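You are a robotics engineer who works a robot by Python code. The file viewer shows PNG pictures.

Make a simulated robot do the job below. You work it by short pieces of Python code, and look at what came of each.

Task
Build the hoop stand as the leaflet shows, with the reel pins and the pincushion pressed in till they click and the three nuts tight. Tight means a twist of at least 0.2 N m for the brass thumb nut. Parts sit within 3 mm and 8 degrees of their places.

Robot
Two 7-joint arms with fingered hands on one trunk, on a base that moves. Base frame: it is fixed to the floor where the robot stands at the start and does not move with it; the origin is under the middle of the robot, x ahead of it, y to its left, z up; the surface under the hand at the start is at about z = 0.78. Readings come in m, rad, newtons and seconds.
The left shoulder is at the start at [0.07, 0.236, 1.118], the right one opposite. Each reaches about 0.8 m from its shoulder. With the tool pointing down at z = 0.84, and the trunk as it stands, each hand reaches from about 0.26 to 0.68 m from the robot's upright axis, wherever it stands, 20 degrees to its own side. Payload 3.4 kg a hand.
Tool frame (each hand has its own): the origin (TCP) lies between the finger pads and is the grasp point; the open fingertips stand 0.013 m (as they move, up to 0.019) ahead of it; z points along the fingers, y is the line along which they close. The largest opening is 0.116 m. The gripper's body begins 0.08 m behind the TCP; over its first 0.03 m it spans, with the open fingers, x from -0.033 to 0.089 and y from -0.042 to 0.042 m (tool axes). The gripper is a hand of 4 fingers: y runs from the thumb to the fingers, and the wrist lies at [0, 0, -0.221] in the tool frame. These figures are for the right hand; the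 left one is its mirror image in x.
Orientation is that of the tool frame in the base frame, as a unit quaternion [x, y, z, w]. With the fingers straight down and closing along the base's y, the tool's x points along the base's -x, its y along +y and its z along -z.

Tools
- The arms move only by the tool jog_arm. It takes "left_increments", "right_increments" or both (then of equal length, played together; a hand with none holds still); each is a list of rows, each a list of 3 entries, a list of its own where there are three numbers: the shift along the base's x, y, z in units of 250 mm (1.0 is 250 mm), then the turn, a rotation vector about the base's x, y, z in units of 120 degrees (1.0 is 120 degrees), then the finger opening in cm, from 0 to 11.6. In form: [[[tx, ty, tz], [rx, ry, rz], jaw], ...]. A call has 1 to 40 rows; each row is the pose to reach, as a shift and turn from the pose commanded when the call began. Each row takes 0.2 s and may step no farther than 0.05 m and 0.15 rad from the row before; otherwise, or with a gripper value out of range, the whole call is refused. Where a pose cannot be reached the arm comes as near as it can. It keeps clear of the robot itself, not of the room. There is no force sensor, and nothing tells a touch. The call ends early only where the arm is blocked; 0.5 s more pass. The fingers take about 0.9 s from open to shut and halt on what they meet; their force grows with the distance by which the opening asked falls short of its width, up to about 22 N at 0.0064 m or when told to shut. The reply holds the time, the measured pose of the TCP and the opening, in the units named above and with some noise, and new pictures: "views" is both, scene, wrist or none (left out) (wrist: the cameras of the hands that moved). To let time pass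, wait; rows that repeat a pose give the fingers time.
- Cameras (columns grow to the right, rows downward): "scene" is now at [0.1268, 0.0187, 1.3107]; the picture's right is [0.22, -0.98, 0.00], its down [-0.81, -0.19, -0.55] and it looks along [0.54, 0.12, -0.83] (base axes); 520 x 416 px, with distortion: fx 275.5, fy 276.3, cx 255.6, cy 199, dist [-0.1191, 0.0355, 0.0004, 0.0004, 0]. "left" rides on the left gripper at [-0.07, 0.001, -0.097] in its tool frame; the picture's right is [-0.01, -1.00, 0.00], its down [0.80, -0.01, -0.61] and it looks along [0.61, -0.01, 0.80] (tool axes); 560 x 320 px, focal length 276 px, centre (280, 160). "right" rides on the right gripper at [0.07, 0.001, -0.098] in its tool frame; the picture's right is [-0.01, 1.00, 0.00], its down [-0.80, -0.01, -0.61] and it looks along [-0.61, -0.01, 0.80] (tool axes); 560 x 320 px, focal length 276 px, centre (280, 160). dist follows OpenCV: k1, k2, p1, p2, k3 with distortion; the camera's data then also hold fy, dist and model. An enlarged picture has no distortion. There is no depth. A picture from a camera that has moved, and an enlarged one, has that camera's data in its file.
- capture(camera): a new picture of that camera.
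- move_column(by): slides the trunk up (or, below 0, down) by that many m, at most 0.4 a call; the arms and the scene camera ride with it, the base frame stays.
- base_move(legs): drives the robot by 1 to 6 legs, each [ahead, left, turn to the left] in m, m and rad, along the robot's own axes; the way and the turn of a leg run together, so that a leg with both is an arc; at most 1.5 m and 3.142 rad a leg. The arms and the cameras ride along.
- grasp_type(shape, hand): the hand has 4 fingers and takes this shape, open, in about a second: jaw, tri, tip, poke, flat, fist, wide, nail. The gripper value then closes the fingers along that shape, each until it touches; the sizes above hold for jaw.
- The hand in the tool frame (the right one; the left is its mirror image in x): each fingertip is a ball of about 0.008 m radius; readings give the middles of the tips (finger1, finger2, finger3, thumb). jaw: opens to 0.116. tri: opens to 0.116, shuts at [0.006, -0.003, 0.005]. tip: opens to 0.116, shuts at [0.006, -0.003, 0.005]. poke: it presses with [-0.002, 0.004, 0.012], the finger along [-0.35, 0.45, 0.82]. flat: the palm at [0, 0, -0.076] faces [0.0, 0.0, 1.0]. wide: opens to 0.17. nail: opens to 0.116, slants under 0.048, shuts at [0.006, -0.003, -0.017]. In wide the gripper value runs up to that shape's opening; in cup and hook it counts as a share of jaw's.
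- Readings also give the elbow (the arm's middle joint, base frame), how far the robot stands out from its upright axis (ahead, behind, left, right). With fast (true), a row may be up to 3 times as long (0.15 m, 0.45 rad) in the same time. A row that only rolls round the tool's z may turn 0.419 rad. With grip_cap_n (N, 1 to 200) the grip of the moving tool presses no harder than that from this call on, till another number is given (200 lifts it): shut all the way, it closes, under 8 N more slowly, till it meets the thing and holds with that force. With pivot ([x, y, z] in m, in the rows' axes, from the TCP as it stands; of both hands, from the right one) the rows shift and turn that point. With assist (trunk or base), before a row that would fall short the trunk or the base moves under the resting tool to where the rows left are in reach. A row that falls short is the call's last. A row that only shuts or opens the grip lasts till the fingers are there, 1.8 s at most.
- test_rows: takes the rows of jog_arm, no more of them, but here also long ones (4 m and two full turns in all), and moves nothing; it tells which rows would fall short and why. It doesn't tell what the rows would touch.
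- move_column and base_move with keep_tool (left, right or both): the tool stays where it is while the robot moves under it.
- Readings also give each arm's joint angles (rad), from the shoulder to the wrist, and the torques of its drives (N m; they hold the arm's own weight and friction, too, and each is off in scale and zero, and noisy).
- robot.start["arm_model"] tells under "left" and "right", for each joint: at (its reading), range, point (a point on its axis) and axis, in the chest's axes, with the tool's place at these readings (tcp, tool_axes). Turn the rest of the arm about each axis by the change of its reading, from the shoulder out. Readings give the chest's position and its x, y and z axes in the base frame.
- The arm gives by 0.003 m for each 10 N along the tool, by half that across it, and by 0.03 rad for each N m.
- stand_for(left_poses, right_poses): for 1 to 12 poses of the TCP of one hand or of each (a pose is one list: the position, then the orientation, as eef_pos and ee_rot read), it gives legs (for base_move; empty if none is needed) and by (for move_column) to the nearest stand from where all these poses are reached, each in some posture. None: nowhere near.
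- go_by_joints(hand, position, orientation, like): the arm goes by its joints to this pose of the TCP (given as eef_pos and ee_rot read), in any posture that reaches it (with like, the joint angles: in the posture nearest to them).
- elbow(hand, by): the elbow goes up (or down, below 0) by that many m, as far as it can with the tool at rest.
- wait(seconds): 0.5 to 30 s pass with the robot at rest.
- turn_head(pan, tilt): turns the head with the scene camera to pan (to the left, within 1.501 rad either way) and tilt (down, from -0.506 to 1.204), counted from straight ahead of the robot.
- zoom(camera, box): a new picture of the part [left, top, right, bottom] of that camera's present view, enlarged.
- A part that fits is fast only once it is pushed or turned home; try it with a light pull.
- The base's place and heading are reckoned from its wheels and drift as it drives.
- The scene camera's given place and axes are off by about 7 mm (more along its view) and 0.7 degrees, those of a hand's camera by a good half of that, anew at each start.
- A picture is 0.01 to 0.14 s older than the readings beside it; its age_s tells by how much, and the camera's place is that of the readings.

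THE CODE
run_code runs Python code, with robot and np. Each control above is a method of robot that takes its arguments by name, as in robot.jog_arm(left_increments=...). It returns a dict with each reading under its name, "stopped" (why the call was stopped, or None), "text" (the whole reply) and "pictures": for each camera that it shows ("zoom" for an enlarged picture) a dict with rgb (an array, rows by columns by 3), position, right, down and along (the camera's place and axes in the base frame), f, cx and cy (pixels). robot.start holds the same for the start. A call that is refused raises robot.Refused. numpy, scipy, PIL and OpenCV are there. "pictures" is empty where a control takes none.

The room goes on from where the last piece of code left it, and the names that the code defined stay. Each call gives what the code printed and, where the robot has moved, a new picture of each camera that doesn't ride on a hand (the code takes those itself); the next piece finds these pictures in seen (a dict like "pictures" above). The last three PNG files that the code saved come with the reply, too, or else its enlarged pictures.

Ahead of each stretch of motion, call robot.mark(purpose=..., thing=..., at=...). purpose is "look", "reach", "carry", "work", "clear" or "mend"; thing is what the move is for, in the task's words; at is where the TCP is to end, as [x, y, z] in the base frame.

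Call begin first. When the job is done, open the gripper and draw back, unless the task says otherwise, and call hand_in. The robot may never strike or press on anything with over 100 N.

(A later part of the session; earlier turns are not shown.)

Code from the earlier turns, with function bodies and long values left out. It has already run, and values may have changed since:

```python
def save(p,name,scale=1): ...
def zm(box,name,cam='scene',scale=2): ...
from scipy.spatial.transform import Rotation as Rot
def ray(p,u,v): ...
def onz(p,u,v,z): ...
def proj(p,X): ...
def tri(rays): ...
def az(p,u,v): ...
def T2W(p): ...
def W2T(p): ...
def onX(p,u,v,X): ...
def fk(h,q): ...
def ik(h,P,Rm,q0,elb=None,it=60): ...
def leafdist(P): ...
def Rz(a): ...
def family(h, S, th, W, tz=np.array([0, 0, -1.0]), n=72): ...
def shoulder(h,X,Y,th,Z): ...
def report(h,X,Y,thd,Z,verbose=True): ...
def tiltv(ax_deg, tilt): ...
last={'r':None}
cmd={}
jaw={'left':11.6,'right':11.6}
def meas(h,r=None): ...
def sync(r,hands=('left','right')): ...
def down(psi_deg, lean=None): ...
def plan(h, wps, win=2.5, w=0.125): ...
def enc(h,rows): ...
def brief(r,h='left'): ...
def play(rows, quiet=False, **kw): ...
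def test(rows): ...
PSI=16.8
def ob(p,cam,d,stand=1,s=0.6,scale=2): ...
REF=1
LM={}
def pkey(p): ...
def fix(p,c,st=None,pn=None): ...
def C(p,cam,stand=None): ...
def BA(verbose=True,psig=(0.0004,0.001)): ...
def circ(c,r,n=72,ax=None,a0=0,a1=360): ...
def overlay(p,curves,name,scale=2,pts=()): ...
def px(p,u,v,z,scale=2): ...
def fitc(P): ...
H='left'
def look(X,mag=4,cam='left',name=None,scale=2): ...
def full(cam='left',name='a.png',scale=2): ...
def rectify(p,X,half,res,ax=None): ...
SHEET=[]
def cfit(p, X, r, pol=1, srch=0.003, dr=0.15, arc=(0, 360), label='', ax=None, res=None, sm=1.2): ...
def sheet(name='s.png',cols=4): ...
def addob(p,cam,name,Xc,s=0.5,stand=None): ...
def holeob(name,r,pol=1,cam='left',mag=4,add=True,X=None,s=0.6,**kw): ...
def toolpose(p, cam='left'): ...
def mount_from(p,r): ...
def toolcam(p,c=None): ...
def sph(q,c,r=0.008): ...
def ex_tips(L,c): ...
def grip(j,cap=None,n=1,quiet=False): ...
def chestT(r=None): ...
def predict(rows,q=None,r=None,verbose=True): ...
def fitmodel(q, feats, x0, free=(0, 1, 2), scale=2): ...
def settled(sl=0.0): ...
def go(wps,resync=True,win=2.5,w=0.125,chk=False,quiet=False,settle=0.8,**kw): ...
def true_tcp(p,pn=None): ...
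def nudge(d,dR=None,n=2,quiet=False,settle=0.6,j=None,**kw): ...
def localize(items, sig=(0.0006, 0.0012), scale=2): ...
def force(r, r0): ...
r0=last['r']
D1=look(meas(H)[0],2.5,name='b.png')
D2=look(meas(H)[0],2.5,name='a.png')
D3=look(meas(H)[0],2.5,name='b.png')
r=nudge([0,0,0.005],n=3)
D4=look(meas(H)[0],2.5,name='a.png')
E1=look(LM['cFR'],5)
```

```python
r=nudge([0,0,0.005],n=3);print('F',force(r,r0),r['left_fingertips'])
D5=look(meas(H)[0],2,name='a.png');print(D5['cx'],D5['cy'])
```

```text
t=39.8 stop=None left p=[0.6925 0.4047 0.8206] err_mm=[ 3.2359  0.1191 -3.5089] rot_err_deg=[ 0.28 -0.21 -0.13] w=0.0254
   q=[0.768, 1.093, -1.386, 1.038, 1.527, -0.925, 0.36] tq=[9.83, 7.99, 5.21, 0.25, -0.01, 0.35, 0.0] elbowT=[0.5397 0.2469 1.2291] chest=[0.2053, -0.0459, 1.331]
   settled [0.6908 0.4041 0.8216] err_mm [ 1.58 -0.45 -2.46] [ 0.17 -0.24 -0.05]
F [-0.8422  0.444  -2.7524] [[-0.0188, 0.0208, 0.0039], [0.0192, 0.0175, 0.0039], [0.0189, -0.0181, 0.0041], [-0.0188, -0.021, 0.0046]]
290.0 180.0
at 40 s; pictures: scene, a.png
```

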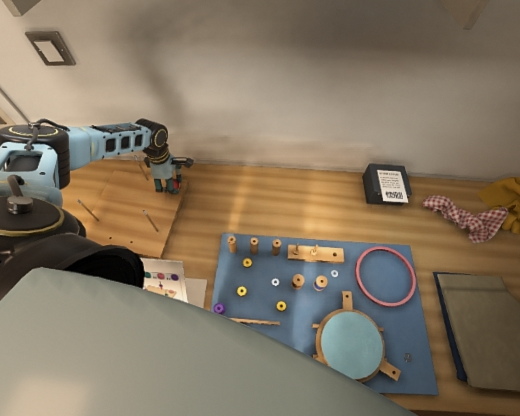

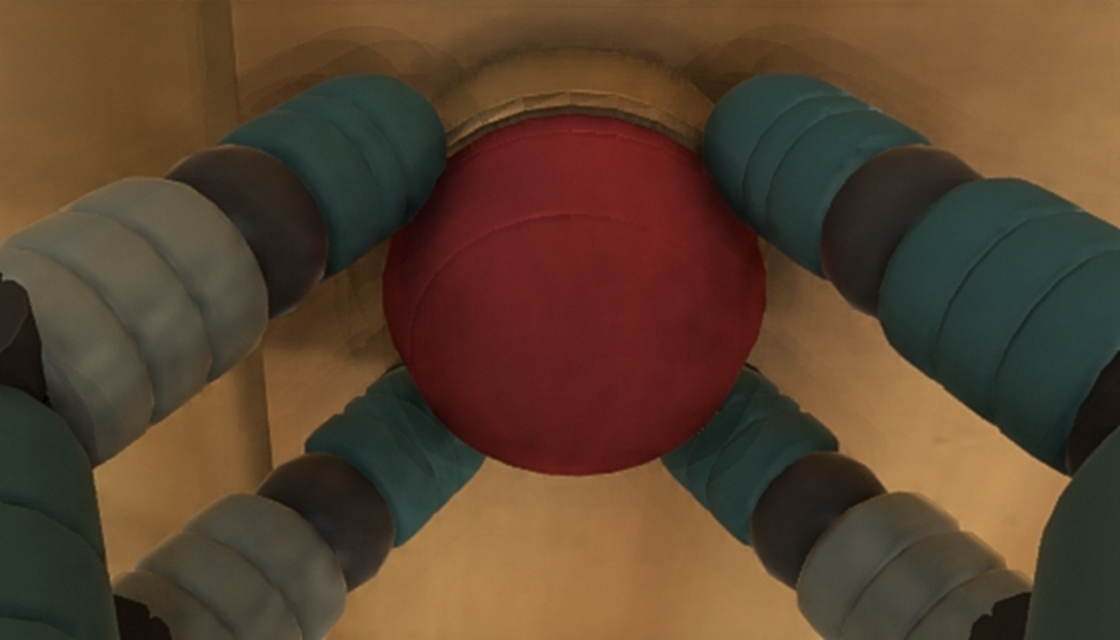

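```python
robot.mark(purpose='clear',thing='pincushion',at=[0.69,0.39,0.90])
p0=cmd[H][0]
P1=LM['pin1top'].copy()
robot.mark(purpose='reach',thing='reel pin',at=[float(P1[0]),float(P1[1]),0.825])
r=go([dict(p=p0+[0,0,0.03],j=5,v=0.02),dict(p=T2W([0.775,0.14,0.92]),j=7),dict(p=T2W([0.68,-0.06,0.94]),j=9),dict(p=[P1[0],P1[1],0.925],j=11.6,v=0.035)],resync=False,chk=True,settle=0,grip_cap_n=200)
r=robot.grasp_type(shape='tri',hand='left');last['r']=r;jaw[H]=11.6
print(r['left_fingertips'],r['left_gripper_width'])
F0=full();
```

```text
pred q [ 0.98  0.54 -1.46  1.73  1.04 -1.45  1.63] elbow [0.5815 0.0985 1.1959] max ik err 0.0 min leaf clearance 0.122 at row 16 of 17 end 0.122 shelf 0.084
t=44.3 stop=None left p=[ 0.6262 -0.0231  0.9236] err_mm=[ 2.9373 -0.0823 -1.4   ] rot_err_deg=[ 0.34 -0.11 -0.13] w=0.116
   q=[1.002, 0.536, -1.485, 1.724, 1.052, -1.445, 1.635] tq=[10.28, 0.52, 5.16, 2.58, -0.01, 0.11, -0.05] elbowT=[0.584  0.0986 1.1976] chest=[0.2058, -0.0479, 1.3297]
[[-0.0196, 0.0655, 0.0048], [0.0193, 0.0661, 0.005], [0.0186, -0.0655, 0.0046], [-0.0178, -0.066, 0.0049]] 0.116
at 45 s; pictures: scene, a.png
```

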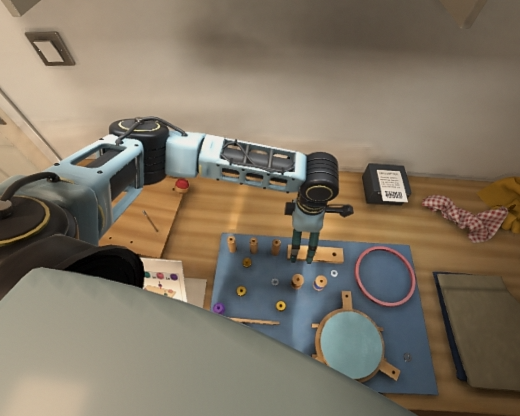

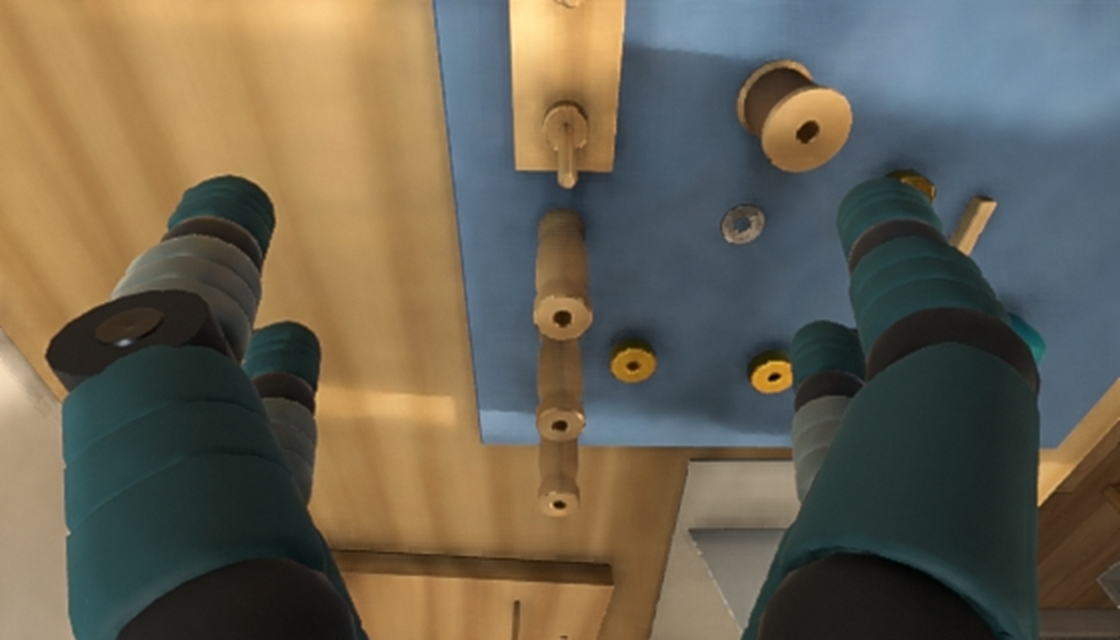

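```python
F1=look(P1-[0,0,0.03],5,name='b.png')
for nme,r_,pol in (('brown',0.0036,1),('sp3',0.0035,1),('sp2',0.0035,1),('w1',0.004,1)): holeob(nme,r_,pol,add=False)
SHEET.clear()
Rg=down(PSI+90);pc=np.array([-0.006,-0.003,0])
tgt=P1-Rg.apply(pc)
r=go([dict(p=[tgt[0],tgt[1],0.878],R=Rg,j=2.6,v=0.015)],resync=False)
print(r['left_fingertips'],r['left_gripper_width'])
F2=full();
```

```text
brown [ 0.5447 -0.0531  0.8275] d_mm [ 0.7046 -1.1418  0.    ] r 3.48 s 0.88
sp3 [0.608  0.0286 0.8565] d_mm [-0.0578 -0.916   0.    ] r 3.5 s 0.8
sp2 [0.5911 0.0858 0.8565] d_mm [-0.1393 -1.3914  0.    ] r 3.46 s 0.82
w1 [0.5287 0.0015 0.7887] d_mm [ 0.6255 -0.7683  0.    ] r 3.59 s 0.58
t=47.2 stop=None left p=[ 0.6256 -0.0151  0.8769] err_mm=[ 1.1996  1.3067 -1.1   ] rot_err_deg=[ 0.34 -0.11 -0.13] w=0.0271
   q=[0.932, 0.52, -1.517, 1.628, 0.99, -1.349, 1.595] tq=[9.98, -0.16, 5.17, 2.5, 0.02, 0.11, -0.05] elbowT=[0.5761 0.0979 1.1816] chest=[0.2057, -0.0479, 1.3297]
   settled [ 0.6248 -0.0169  0.8776] err_mm [ 0.36 -0.47 -0.4 ] [ 0.36 -0.14  0.04]
[[-0.0186, 0.0199, 0.0037], [0.0197, 0.0207, 0.0046], [0.0194, -0.02, 0.0039], [-0.0176, -0.0198, 0.0038]] 0.0271
at 47 s; pictures: scene, b.png, a.png
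```

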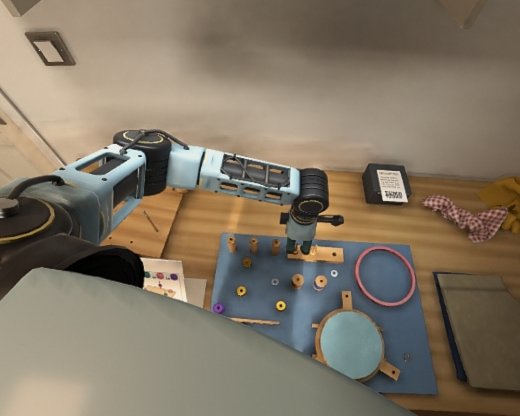

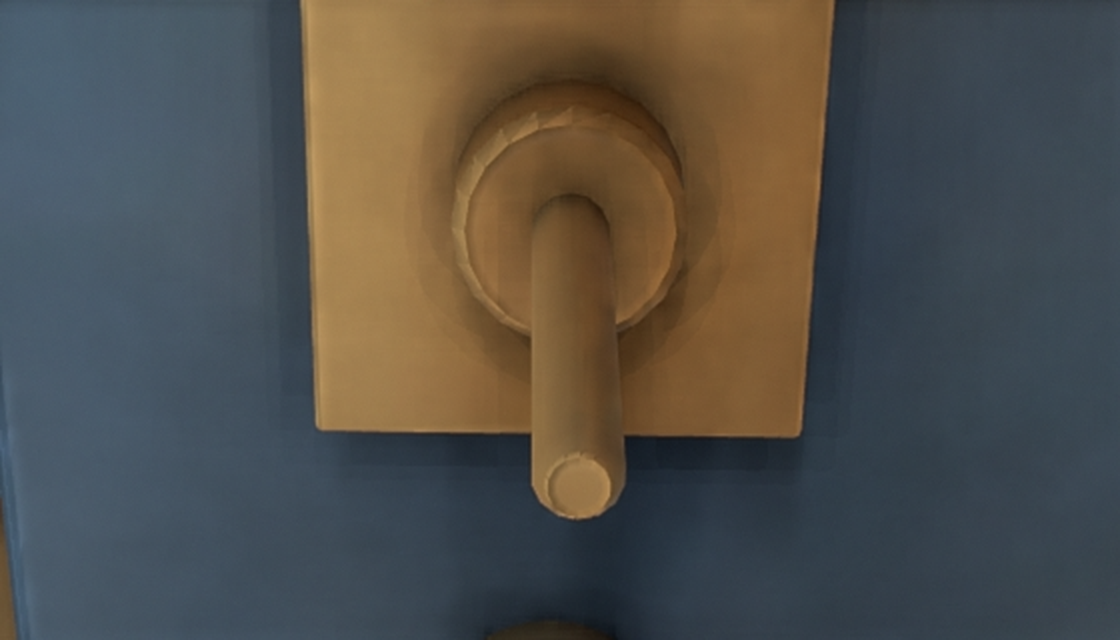

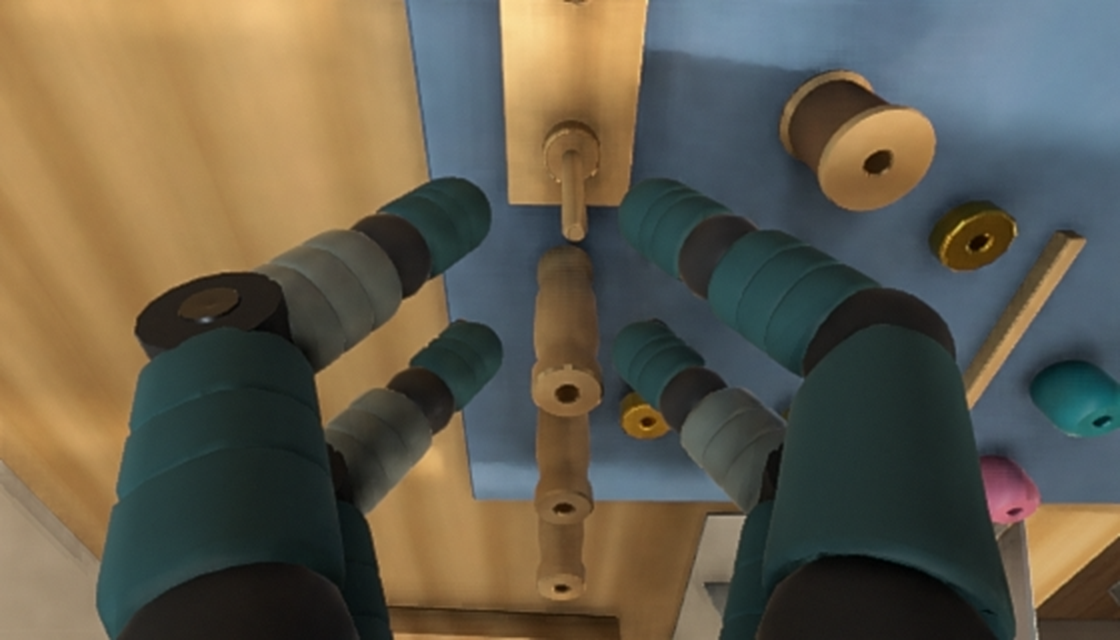

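```python
ob(F1,'left',dict(pin1top=(579,486),hFL=(316,430),hNL=(802,437)),s=1)
F3=look(P1-[0,0,0.03],4,name='a.png')
BA(['pin1top','pin2top','hFL','hNL'],psig=(0.0006,0.0012))
c1=C(F1,'left');P1=LM['pin1top']
for z in (0.8025,): print('bottom',fitc([px(c1,*q,z) for q in [(460,165),(490,110),(530,87),(572,79),(615,87),(655,118),(678,160)]]))
for z in (0.8095,0.8105,0.8115,0.8125): print(z,'top face',fitc([px(c1,*q,z) for q in [(468,230),(480,175),(520,138),(570,125),(620,137),(660,175),(674,230),(660,282),(630,315),(510,312),(480,278)]]),'outer',fitc([px(c1,*q,z) for q in [(452,225),(470,160),(515,120),(570,108),(630,122),(672,165),(688,225)]]))
print('shaft r',np.linalg.norm(px(c1,531,228,0.8105)-px(c1,610,228,0.8105))/2)
```

```text
rms 0.5091518169115489 pose noise rms mm/mrad [0.2712 0.2831 0.2057 0.3779 0.3353 0.442 ]
scene [-6.3681  0.7612 -4.5384] [-0.3182 -0.1664 -0.2203] sd [1.639  1.5857 1.1668] [0.1121 0.1222 0.0822]
left [ 1.3198 -0.8457 -0.0493] [-0.4387  0.1392  0.2907] sd [0.5235 0.4877 0.8932] [0.099  0.0969 0.0932]
right [-0.0524 -2.7171 -0.72  ] [ 0.1641  0.1185 -0.1461] sd [1.1117 1.3156 1.1001] [0.1383 0.1125 0.1008]
{0: array([-0.002 , -0.0005,  0.0003]), 1: array([0., 0., 0.])}
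hFL      [0.6368 0.0012 0.803 ] T [ 0.61   -0.1829] sd [0.5 0.5 1.1]
hNL      [ 0.5987 -0.0095  0.8024] T [ 0.5704 -0.1822] sd [0.5 0.5 1.1]
pin1top  [ 0.6232 -0.0233  0.8579] T [ 0.5899 -0.2024] sd [0.5 0.5 1. ]
pin2top  [ 0.6372 -0.0711  0.8578] T [ 0.5895 -0.2522] sd [0.5 0.5 1. ]
bottom (array([ 0.623 , -0.0227,  0.8025]), np.float64(0.008780446660576703))
0.8095 top face (array([ 0.6228, -0.0224,  0.8095]), np.float64(0.007859118012621047)) outer (array([ 0.623 , -0.0226,  0.8095]), np.float64(0.008943421282825083))
0.8105 top face (array([ 0.6229, -0.0227,  0.8105]), np.float64(0.007821454899635054)) outer (array([ 0.6231, -0.0229,  0.8105]), np.float64(0.008900561882375594))
0.8115 top face (array([ 0.623 , -0.0231,  0.8115]), np.float64(0.00778379178671209)) outer (array([ 0.6232, -0.0232,  0.8115]), np.float64(0.008857702481975585))
0.8125 top face (array([ 0.6232, -0.0234,  0.8125]), np.float64(0.00774612867370916)) outer (array([ 0.6233, -0.0236,  0.8125]), np.float64(0.00881484308153819))
shaft r 0.0029739432110148555
at 47 s; pictures: a.png
```

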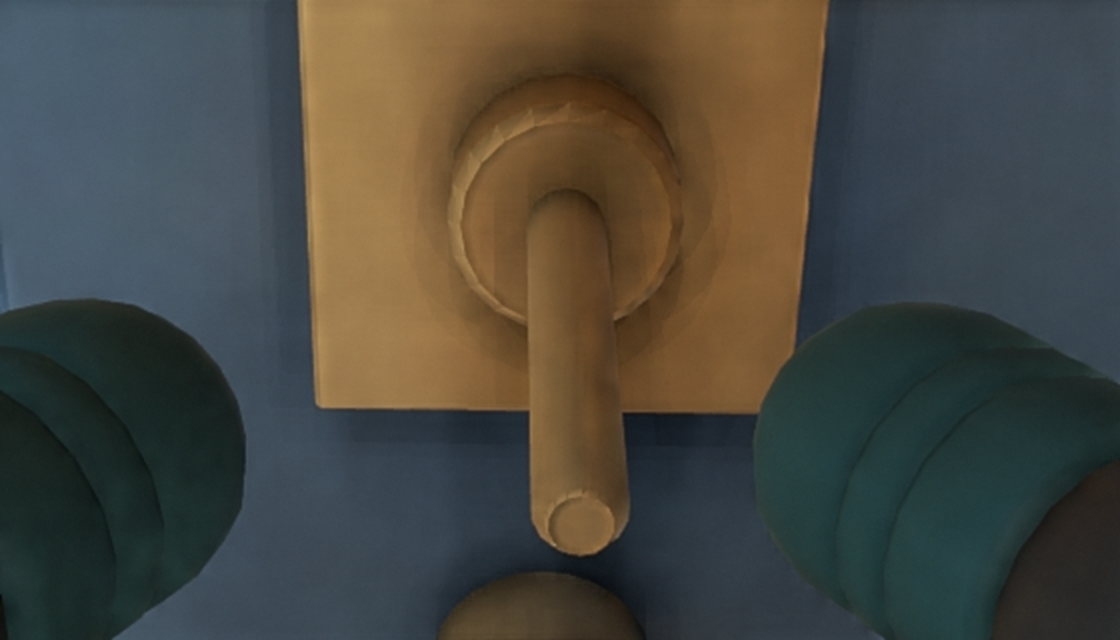

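```python
PINCH=np.array([-0.0187,0,0.004])
def tcp_for(X,R): return np.asarray(X,float)-R.apply(PINCH)
P2=LM['pin2top'].copy();Rg=down(PSI-45)
robot.mark(purpose='reach',thing='reel pin',at=[float(x) for x in tcp_for([P2[0],P2[1],0.8205],Rg)])
mid=(cmd[H][0]+tcp_for(P2+[0,0,0.02],Rg))/2+[0,0,0.012]
r=go([dict(p=mid,R=down(PSI+22),j=2.4),dict(p=tcp_for(P2+[0,0,0.02],Rg),R=Rg,j=2.2),dict(p=tcp_for(P2+[0,0,-0.008],Rg),v=0.012)],resync=False,chk=True,w=0.14)
print(r['left_fingertips'])
F4=look(P2-[0,0,0.02],2.5,name='a.png')
```

```text
pred q [ 1.12  0.23 -1.78  1.25  1.22 -1.16 -0.78] elbow [0.5777 0.0087 1.2063] max ik err 0.0 min leaf clearance 0.108 at row 0 of 22 end 0.129 shelf 0.112
t=52.0 stop=None left p=[ 0.6565 -0.0809  0.8531] err_mm=[ 2.7993 -0.9904 -0.7032] rot_err_deg=[-0.03  0.36  0.07] w=0.0226
   q=[1.112, 0.218, -1.772, 1.232, 1.222, -1.157, -0.787] tq=[11.54, -1.39, 4.66, 1.15, -0.07, 0.07, 0.02] elbowT=[0.5783 0.0101 1.2083] chest=[0.2073, -0.0486, 1.332]
   settled [ 0.656  -0.0797  0.8532] err_mm [ 2.29  0.2  -0.58] [-0.08  0.52  0.05]
[[-0.0188, 0.0187, 0.0044], [0.0184, 0.0179, 0.0037], [0.0188, -0.0192, 0.0046], [-0.0181, -0.0192, 0.0048]]
at 52 s; pictures: scene, a.png
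```

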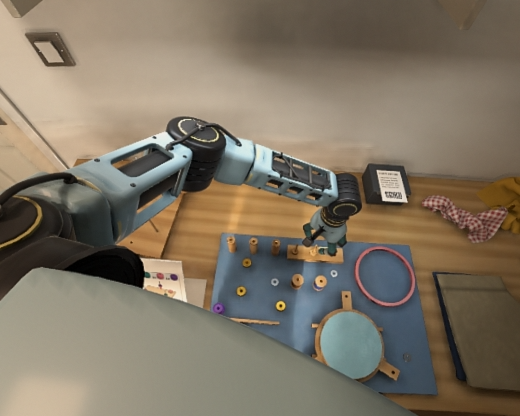

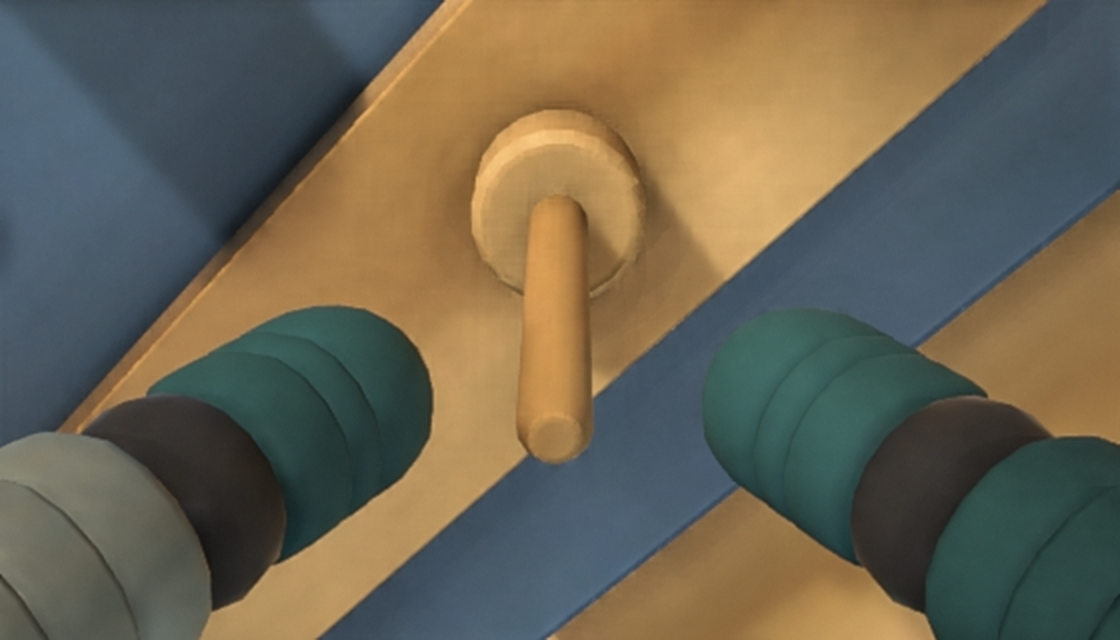

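```python
ob(F4,'left',dict(pin2top=(553,437)),s=0.8)
tp,tR=localize([(F4,P2,(553,437)),(F4,[P2[0],P2[1],0.812],(557,215))])
q=toolcam(F4);tips=np.array(r['left_fingertips'])
print('tip outline pred',[(proj(q,sph(q,t))[:,0].min()*2,proj(q,sph(q,t))[:,0].max()*2,proj(q,sph(q,t))[:,1].min()*2) for t in tips[[0,3]]],'seen 434/306, 701/308')
d=np.array([P2[0],P2[1],0.8205])-(tp+tR.apply(PINCH));print('to go',d*1000)
r=nudge(d,n=4)
F5=look([P2[0],P2[1],0.825],2.5,name='a.png')
```

```text
pose error mm/mrad [ 0.07  0.24 -0.54  0.04 -0.49  0.05] res [-0.3 -1.4  0.5  1.6]
tip outline pred [(np.float64(236.27420025083023), np.float64(439.0078185814815), np.float64(294.37157686210105)), (np.float64(709.8212495547616), np.float64(910.5766667430753), np.float64(302.78875163032353))] seen 434/306, 701/308
to go [ -2.3611  -0.4331 -28.3398]
t=53.1 stop=None left p=[ 0.6531 -0.0799  0.8241] err_mm=[ 1.7604  0.4427 -1.3634] rot_err_deg=[-0.03  0.36  0.07] w=0.0226
   q=[1.054, 0.18, -1.782, 1.138, 1.199, -1.105, -0.817] tq=[11.37, -1.36, 4.26, 1.23, -0.05, 0.07, -0.04] elbowT=[0.5673 0.0038 1.1933] chest=[0.2072, -0.0487, 1.332]
   settled [ 0.6529 -0.0789  0.825 ] err_mm [ 1.52  1.43 -0.5 ] [-0.01  0.35  0.2 ]
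at 53 s; pictures: scene, a.png
```

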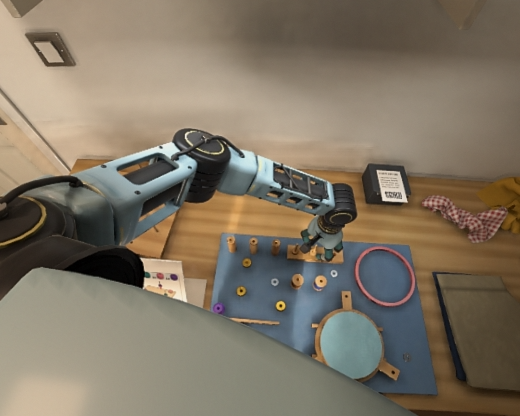

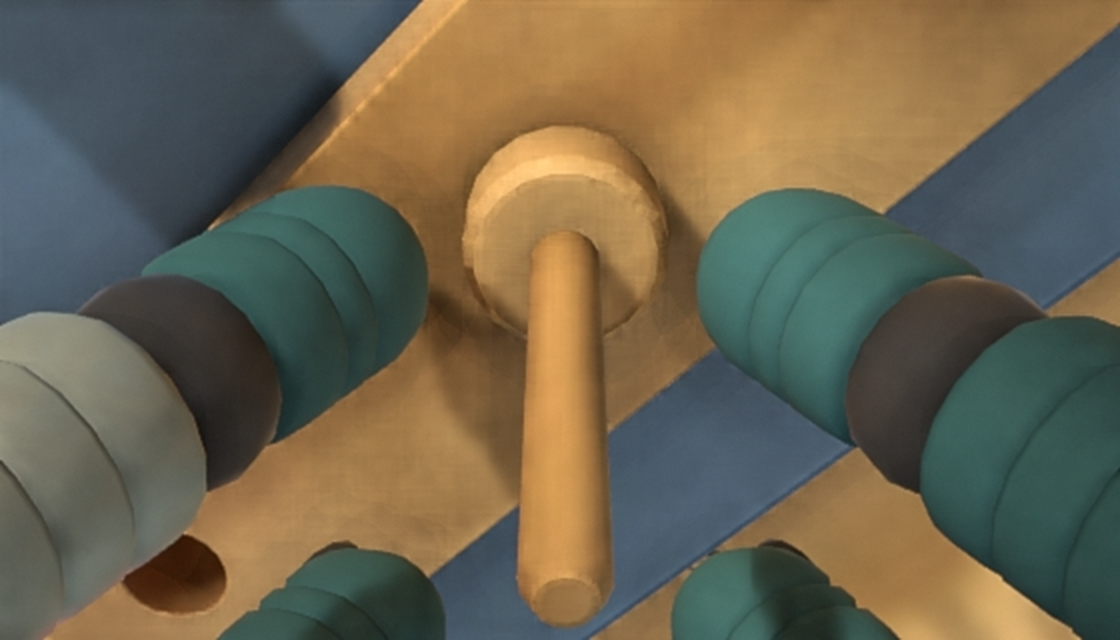

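```python
tp,tR=localize([(F5,P2,(565,602)),(F5,[P2[0],P2[1],0.812],(564,259))])
print('pin at tip height in tool frame',tR.inv().apply(np.array([P2[0],P2[1],0.8205])-tp))
q=toolcam(F5);tips=np.array(r['left_fingertips']);print(tips)
overlay(q,[sph(q,t) for t in tips],'a.png',pts=[PINCH,tR.inv().apply(np.array([P2[0],P2[1],0.8205])-tp)]);
```

```text
pose error mm/mrad [-0.74  0.19 -0.74  0.19  0.22 -0.04] res [-0.3 -0.5  0.3  0.2]
pin at tip height in tool frame [-0.0167  0.0002  0.0038]
[[-0.0188  0.0187  0.0044]
 [ 0.0184  0.0179  0.0037]
 [ 0.0188 -0.0192  0.0046]
 [-0.0181 -0.0192  0.0048]]
at 53 s; pictures: a.png
```

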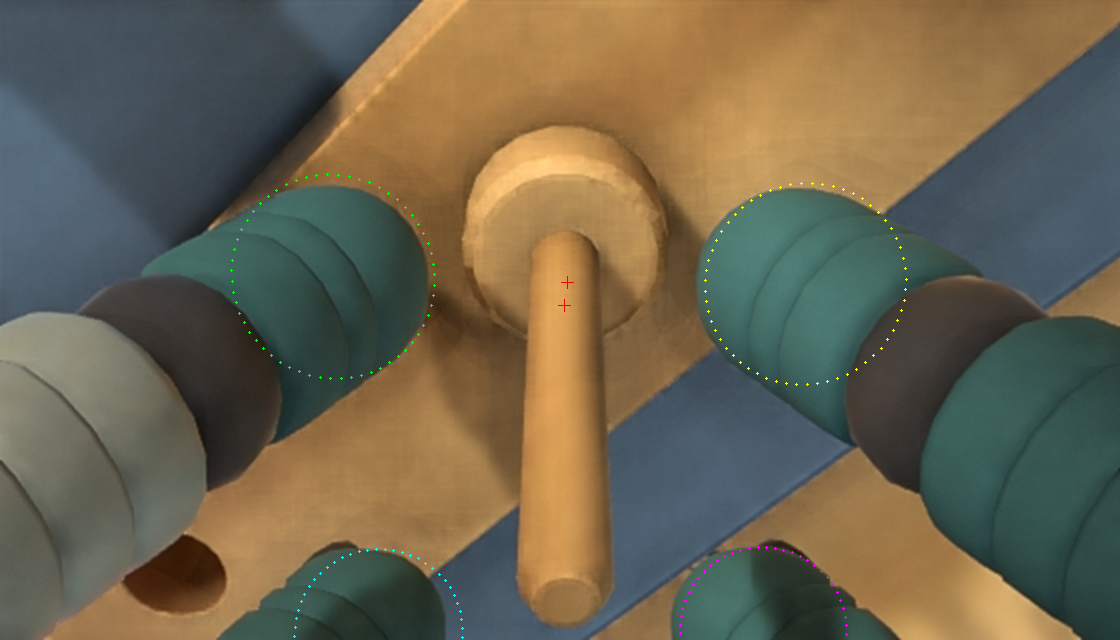

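```python
r=nudge(Rg.apply([0.0015,0.0003,0]),n=1,j=1.8,settle=0)
r=grip(0,cap=12)
F6=look([P2[0],P2[1],0.825],2.5,name='a.png')
```

```text
t=53.9 stop=None left p=[ 0.6552 -0.082   0.8242] err_mm=[ 2.6802 -0.6841 -1.2634] rot_err_deg=[-0.03  0.36  0.07] w=0.0176
   q=[1.054, 0.171, -1.78, 1.127, 1.203, -1.107, -0.82] tq=[11.83, -0.76, 4.29, 1.64, -0.02, 0.02, 0.02] elbowT=[ 0.5654 -0.0019  1.1925] chest=[0.2072, -0.0488, 1.332]
t=55.1 stop=None left p=[ 0.6539 -0.0816  0.8241] err_mm=[ 1.3802 -0.2841 -1.3634] rot_err_deg=[-0.03  0.36  0.07] w=0.0001
   q=[1.054, 0.171, -1.78, 1.127, 1.203, -1.108, -0.82] tq=[11.04, -1.39, 4.12, 1.91, 0.29, 0.12, -0.02] elbowT=[ 0.5654 -0.0019  1.1925] chest=[0.2071, -0.0485, 1.3321]
   tips [[-0.0193, 0.0091, 0.005], [0.0196, 0.0064, 0.0046], [0.0197, -0.0066, 0.0041], [-0.0177, -0.0085, 0.0049]]
at 55 s; pictures: scene, a.png
```

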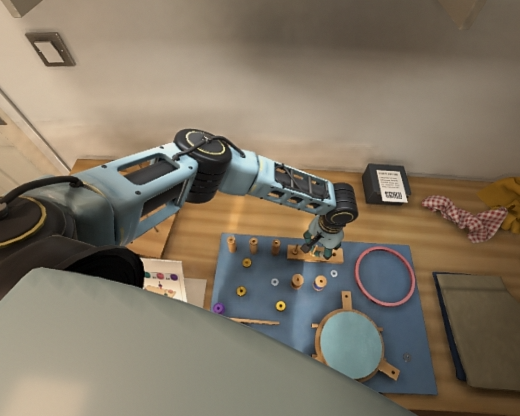

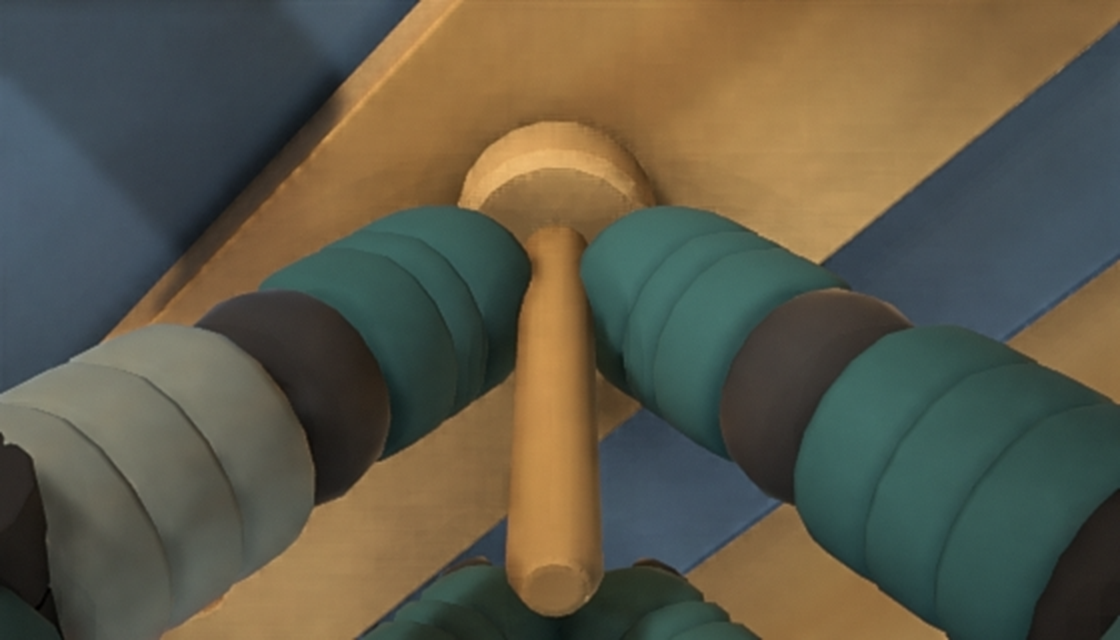

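```python
p0=cmd[H][0];hR=LM['hR']
wp=[dict(p=p0+[0,0,0.025],v=0.012),dict(p=p0+[0,0,0.10],v=0.03),dict(p=T2W([0.61,0.05,0.985])),dict(p=tcp_for([hR[0],hR[1],0.985],Rg),v=0.035),dict(p=tcp_for([hR[0],hR[1],0.875],Rg),v=0.03)]
o=predict(plan(H,wp+[dict(p=tcp_for([hR[0],hR[1],0.815],Rg))]));print([round(x[3],3) for x in o]);print(test({H:plan(H,wp)}))
```

```text
pred q [ 1.19  1.58 -2.27  1.69  1.37 -0.5  -1.7 ] elbow [0.4701 0.3212 1.309 ] max ik err 0.0 min leaf clearance 0.071 at row 26 of 27 end 0.071 shelf 0.047
[np.float64(0.115), np.float64(0.119), np.float64(0.126), np.float64(0.137), np.float64(0.151), np.float64(0.164), np.float64(0.175), np.float64(0.176), np.float64(0.172), np.float64(0.157), np.float64(0.132), np.float64(0.112), np.float64(0.1), np.float64(0.097), np.float64(0.097), np.float64(0.095), np.float64(0.094), np.float64(0.093), np.float64(0.091), np.float64(0.089), np.float64(0.088), np.float64(0.088), np.float64(0.088), np.float64(0.088), np.float64(0.079), np.float64(0.073), np.float64(0.071)]
every row is in reach
left fingertips at the last pose, as now bent (base frame): [[0.48, 0.42, 0.873], [0.516, 0.405, 0.874], [0.521, 0.416, 0.874], [0.49, 0.435, 0.873]]
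at 55 s; pictures: scene
```

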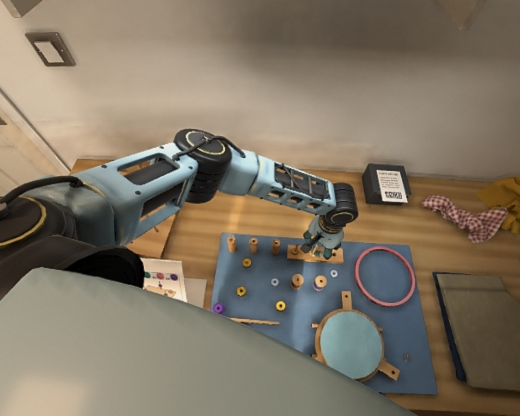

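```python
robot.mark(purpose='carry',thing='reel pin',at=[float(x) for x in tcp_for([hR[0],hR[1],0.817],Rg)])
r=go(wp,resync=False);print(r['left_fingertips'])
F0=full();F7=look(settled()[0]+Rg.apply([-0.019,0,0.012]),2,name='b.png')
```

```text
t=60.7 stop=None left p=[0.5013 0.4201 0.8766] err_mm=[ 1.9201  1.0754 -2.4   ] rot_err_deg=[-0.08  0.14  0.18] w=0.0004
   q=[1.232, 1.796, -2.11, 1.873, 1.333, -0.724, -1.756] tq=[1.38, 3.15, 3.95, 0.4, -0.08, -0.02, 0.01] elbowT=[0.422  0.3443 1.3299] chest=[0.2043, -0.0457, 1.3315]
   settled [0.5005 0.4237 0.876 ] err_mm [ 1.12  4.66 -3.02] [-0.1   0.1   0.26]
[[-0.0193, 0.0091, 0.005], [0.0188, 0.0056, 0.0042], [0.0197, -0.0066, 0.0041], [-0.0189, -0.0082, 0.0051]]
at 61 s; pictures: scene, a.png, b.png
```

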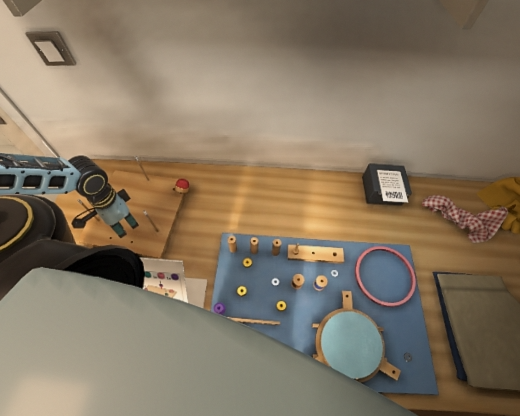

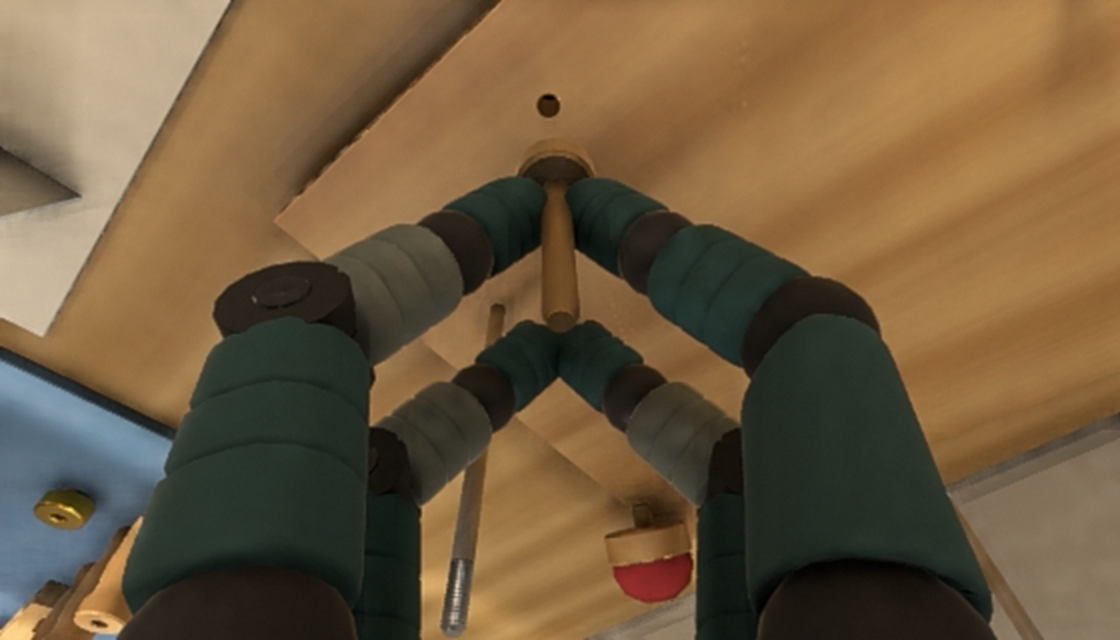

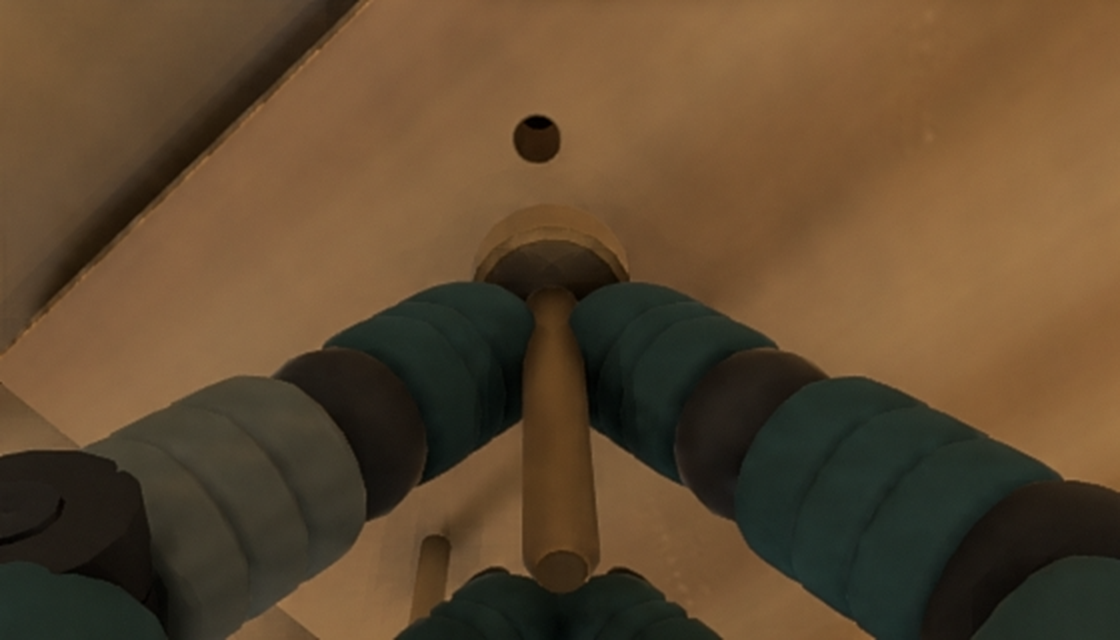

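```python
F8=look(LM['pch']+[0,0,0.015],6,name='a.png');F9=look(LM['pch']+[0,0,0.015],6,'scene',name='b.png')
overlay(C(F8,'left'),[circ(LM['pch'],0.0054,24)],'a.png',pts=[LM['cFR']]);overlay(C(F9,'scene'),[circ(LM['pch'],0.0054,24),circ(LM['footR'],0.003,12),circ(LM['footF'],0.003,12)],'b.png',pts=[LM['cFR'],LM['tipR'],LM['tipF']])
holeob('hR',0.0035,1,srch=0.005,add=False);SHEET.clear()
```

```text
hR [0.483  0.4296 0.7987] d_mm [0.15   1.7026 0.    ] r 3.52 s 0.85
at 61 s; pictures: a.png, b.png
```

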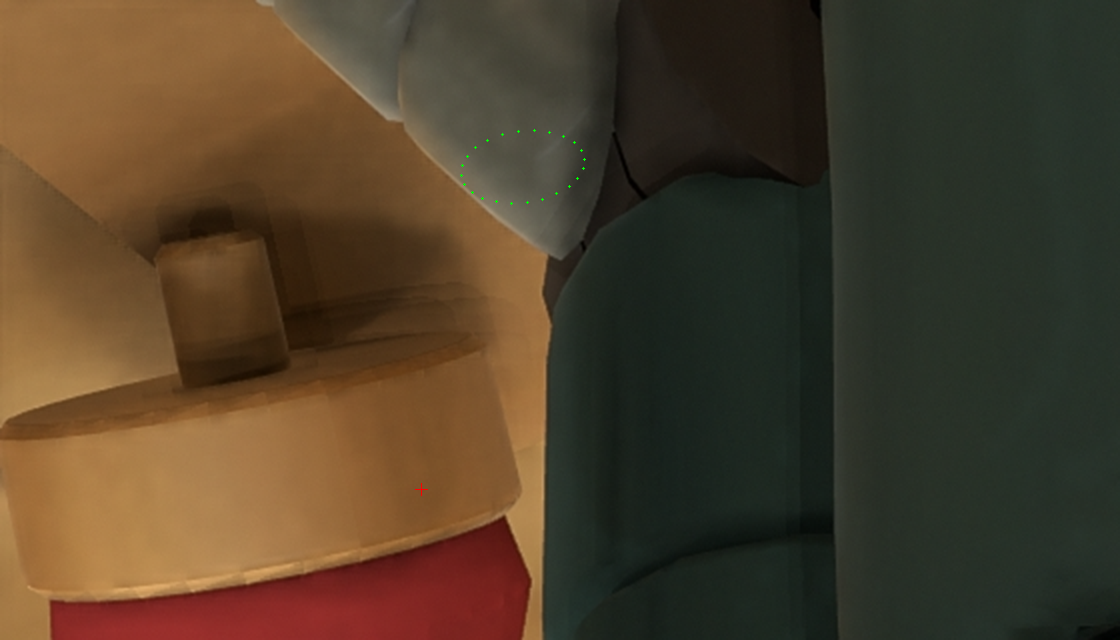

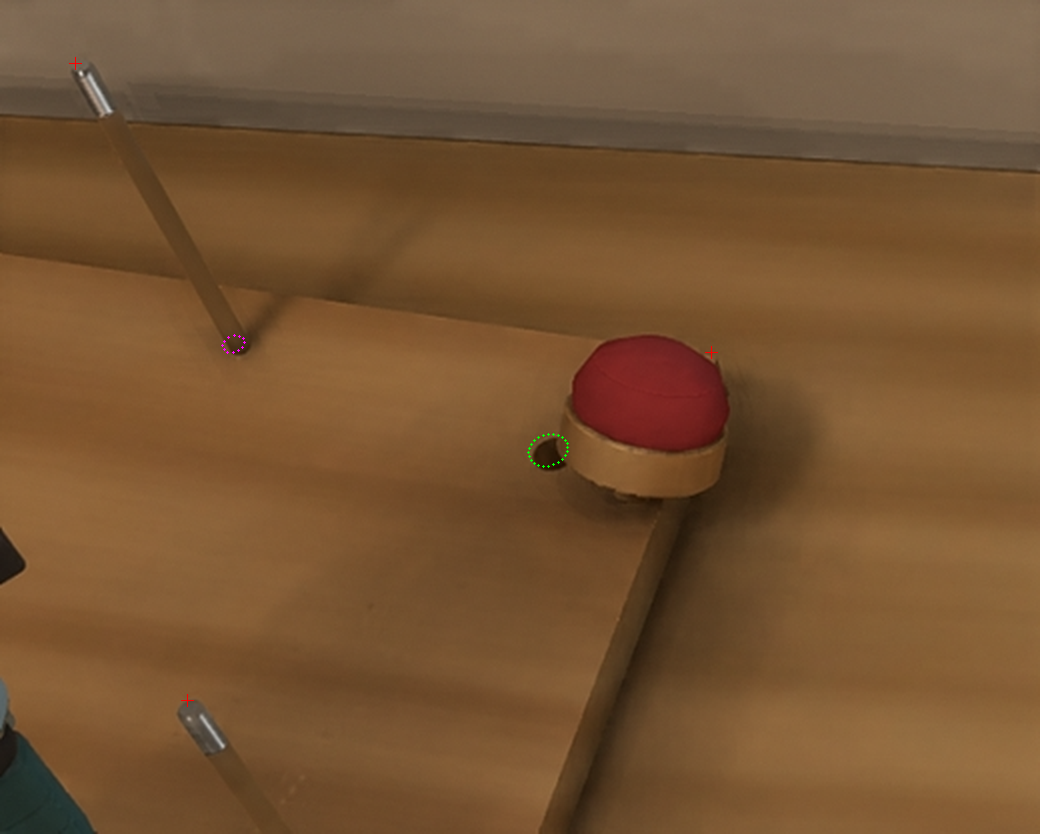

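```python
K1=zm([235,40,325,92],'a.png',cam='left');K2=zm([235,125,325,177],'b.png',cam='left')
```

```text
at 61 s; pictures: a.png, b.png
```

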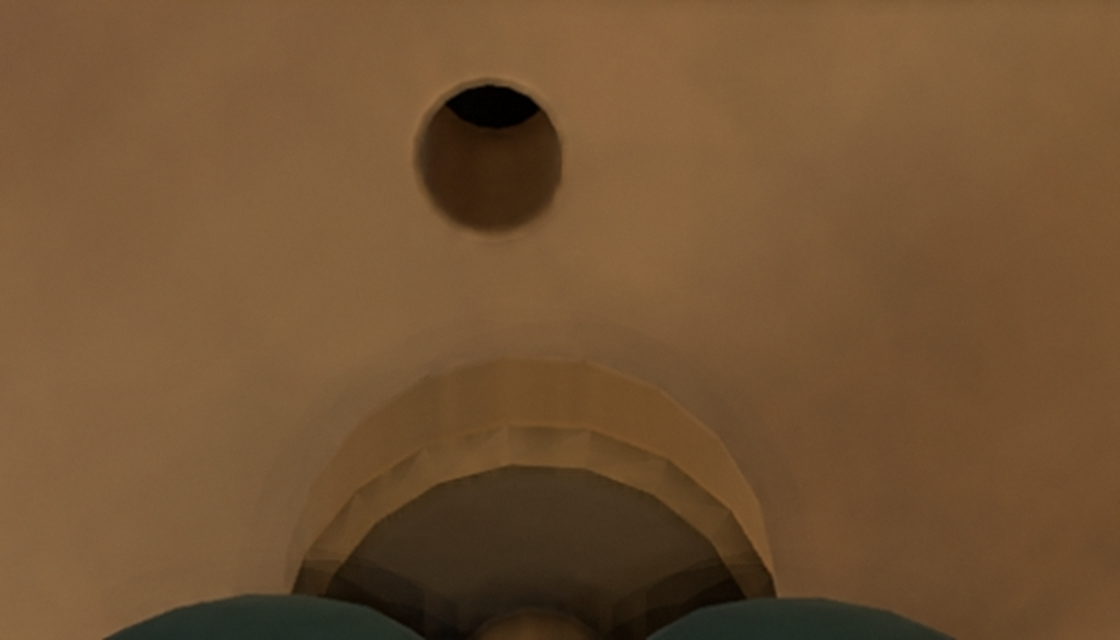

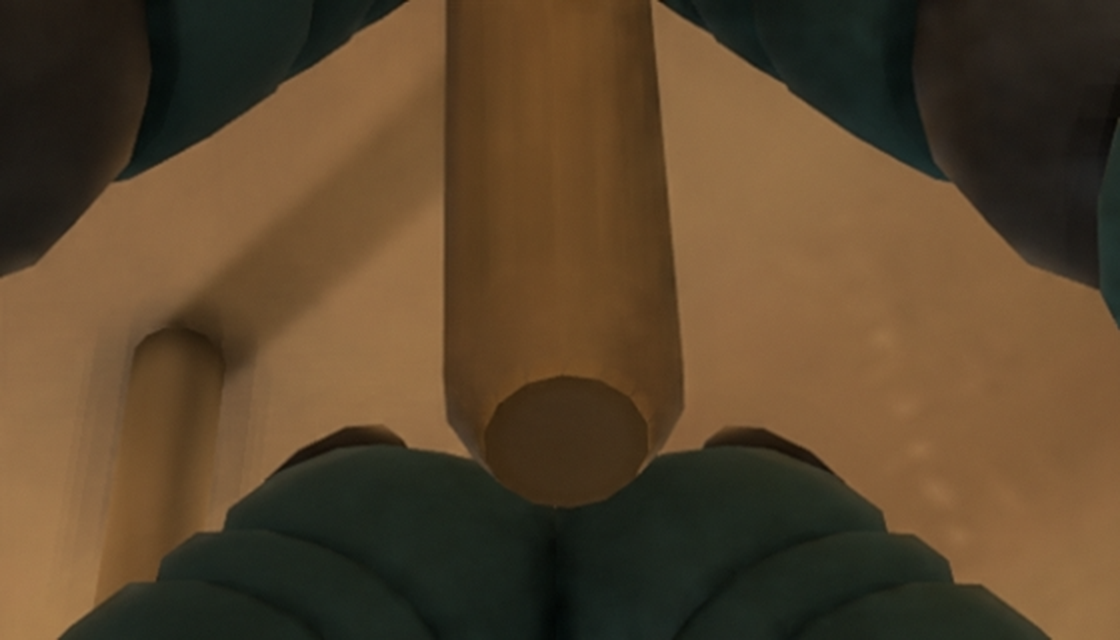

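```python
FULL=dict(f=275.8*6,cx=0.,cy=0.)
def tf(p,P,scale=2):
    P=(np.array(P,float).reshape(-1,2)+.5)/scale-.5
    return [tuple(x) for x in (P-[p['cx'],p['cy']])/p['f']*FULL['f']]
QT=lambda: toolcam(dict(FULL))
fp=[(0.009,0,tf(K1,[(350,425),(427,377),(506,358),(588,362),(663,391),(722,440),(760,510)])),
    (0.009,-0.0085,tf(K1,[(352,495),(427,447),(507,425),(590,429),(667,460),(730,512)])),
    (0.008,-0.0095,tf(K1,[(374,525),(438,483),(513,464),(587,468),(658,497),(712,543)])),
    (0.002,-0.0553,tf(K2,[(484,440),(500,402),(563,375),(602,381),(648,425),(640,472),(570,507),(497,480)]))]
print(fitmodel(QT(),fp,[-0.018,0,0.0217],free=(0,1,2,3,4),scale=1))
xp,e=fitmodel(QT(),fp,[-0.018,0,0.0217],free=(0,1,3,4),scale=1);print(xp,e)
print('F6 top',onz(toolcam(F6),556/2,590/2,0.0217-0.0553))
def seenat(p,X):  # pixel (doubled) of a fitted point
    return (proj(C(p,'left',REF),X)+.5)*2-.5
c,_,_=cfit(C(K1,'left',REF),LM['hR'],0.0035,1,srch=0.004);SHEET.clear()
addob(K1,'left','hR',c);ob(K2,'left',dict(footR=(178,362)),s=1.5)
BA(['hR','footR','pch'],psig=(0.0006,0.0012))
tp,tR=true_tcp(K1);ax=np.array([xp[3],xp[4],1]);pegtip=xp[:3]+ax*0.012
print('axis',tR.apply(ax),'to go',(LM['hR']-(tp+tR.apply(pegtip)))*1000)
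```

```text
(array([-0.0195,  0.0008,  0.0206,  0.0381,  0.0174]), np.float64(2.230803718909225))
[-0.0192  0.0008  0.0217  0.0292  0.0175] 2.282893716300633
F6 top [-0.0193  0.0005 -0.0336]
rms 0.5099655021967091 pose noise rms mm/mrad [0.2566 0.3237 0.1991 0.4013 0.3259 0.448 ]
scene [-6.0564  0.6882 -4.8886] [-0.3104 -0.1832 -0.2098] sd [1.5983 1.5448 1.1214] [0.1106 0.1158 0.0748]
left [ 1.1282 -0.8654  0.0398] [-0.4446  0.1157  0.2839] sd [0.3925 0.4765 0.7091] [0.0942 0.0877 0.0838]
right [-0.2966 -2.5695 -0.7368] [ 0.159   0.1241 -0.1452] sd [1.0849 1.2983 1.0267] [0.1372 0.1089 0.0935]
{0: array([-0.0021, -0.0003,  0.0003]), 1: array([0., 0., 0.])}
footR    [0.5422 0.3743 0.7986] T [0.6272 0.2016] sd [0.4 0.4 0.9]
hR       [0.4831 0.4285 0.7983] T [0.5864 0.2706] sd [0.4 0.5 0.9]
pch      [0.692  0.4037 0.7986] T [0.7792 0.1865] sd [0.4 0.5 1.1]
axis [ 0.0158 -0.0314 -1.    ] to go [ -0.1341  -2.3532 -44.2269]
at 61 s; pictures: none, as the robot has not moved
```

```python
K3=zm([105,80,195,132],'c.png',cam='left')
def align(part_pt,part_ax,target,p,k=1.0):
    # shift and turn of the TCP that bring the part's point to target with its axis upright
    tp,tR=true_tcp(p);a=tR.apply(part_ax);a/=np.linalg.norm(a)
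    dR=np.cross(a,[0,0,-1.])*k;Rn=Rot.from_rotvec(dR)*tR
    return np.asarray(target)-Rn.apply(part_pt)-tp,dR
d,dR=align(xp[:3],ax,LM['hR']+[0,0,0.017],K1,0.8);print(d,dR)
r=nudge(d,dR,n=5)
K4=look(LM['footR'],5,name='a.png');overlay(C(K4,'left'),[circ(LM['footR'],0.003,24)],'a.png');F0=full(name='b.png')
```

```text
[ 0.0003 -0.0033 -0.0397] [0.0251 0.0127 0.    ]
t=62.3 stop=None left p=[0.5034 0.4158 0.8394] err_mm=[3.6922 0.0434 0.0617] rot_err_deg=[-0.18  0.02  0.18] w=0.0002
   q=[1.182, 1.648, -2.175, 1.778, 1.292, -0.62, -1.644] tq=[2.13, 3.77, 3.16, 0.24, -0.08, 0.03, 0.01] elbowT=[0.4572 0.3348 1.3148] chest=[0.2045, -0.0457, 1.3315]
   settled [0.5021 0.4173 0.839 ] err_mm [ 2.42  1.59 -0.36] [-0.42  0.14  0.14]
at 64 s; pictures: scene, c.png, a.png, b.png
```

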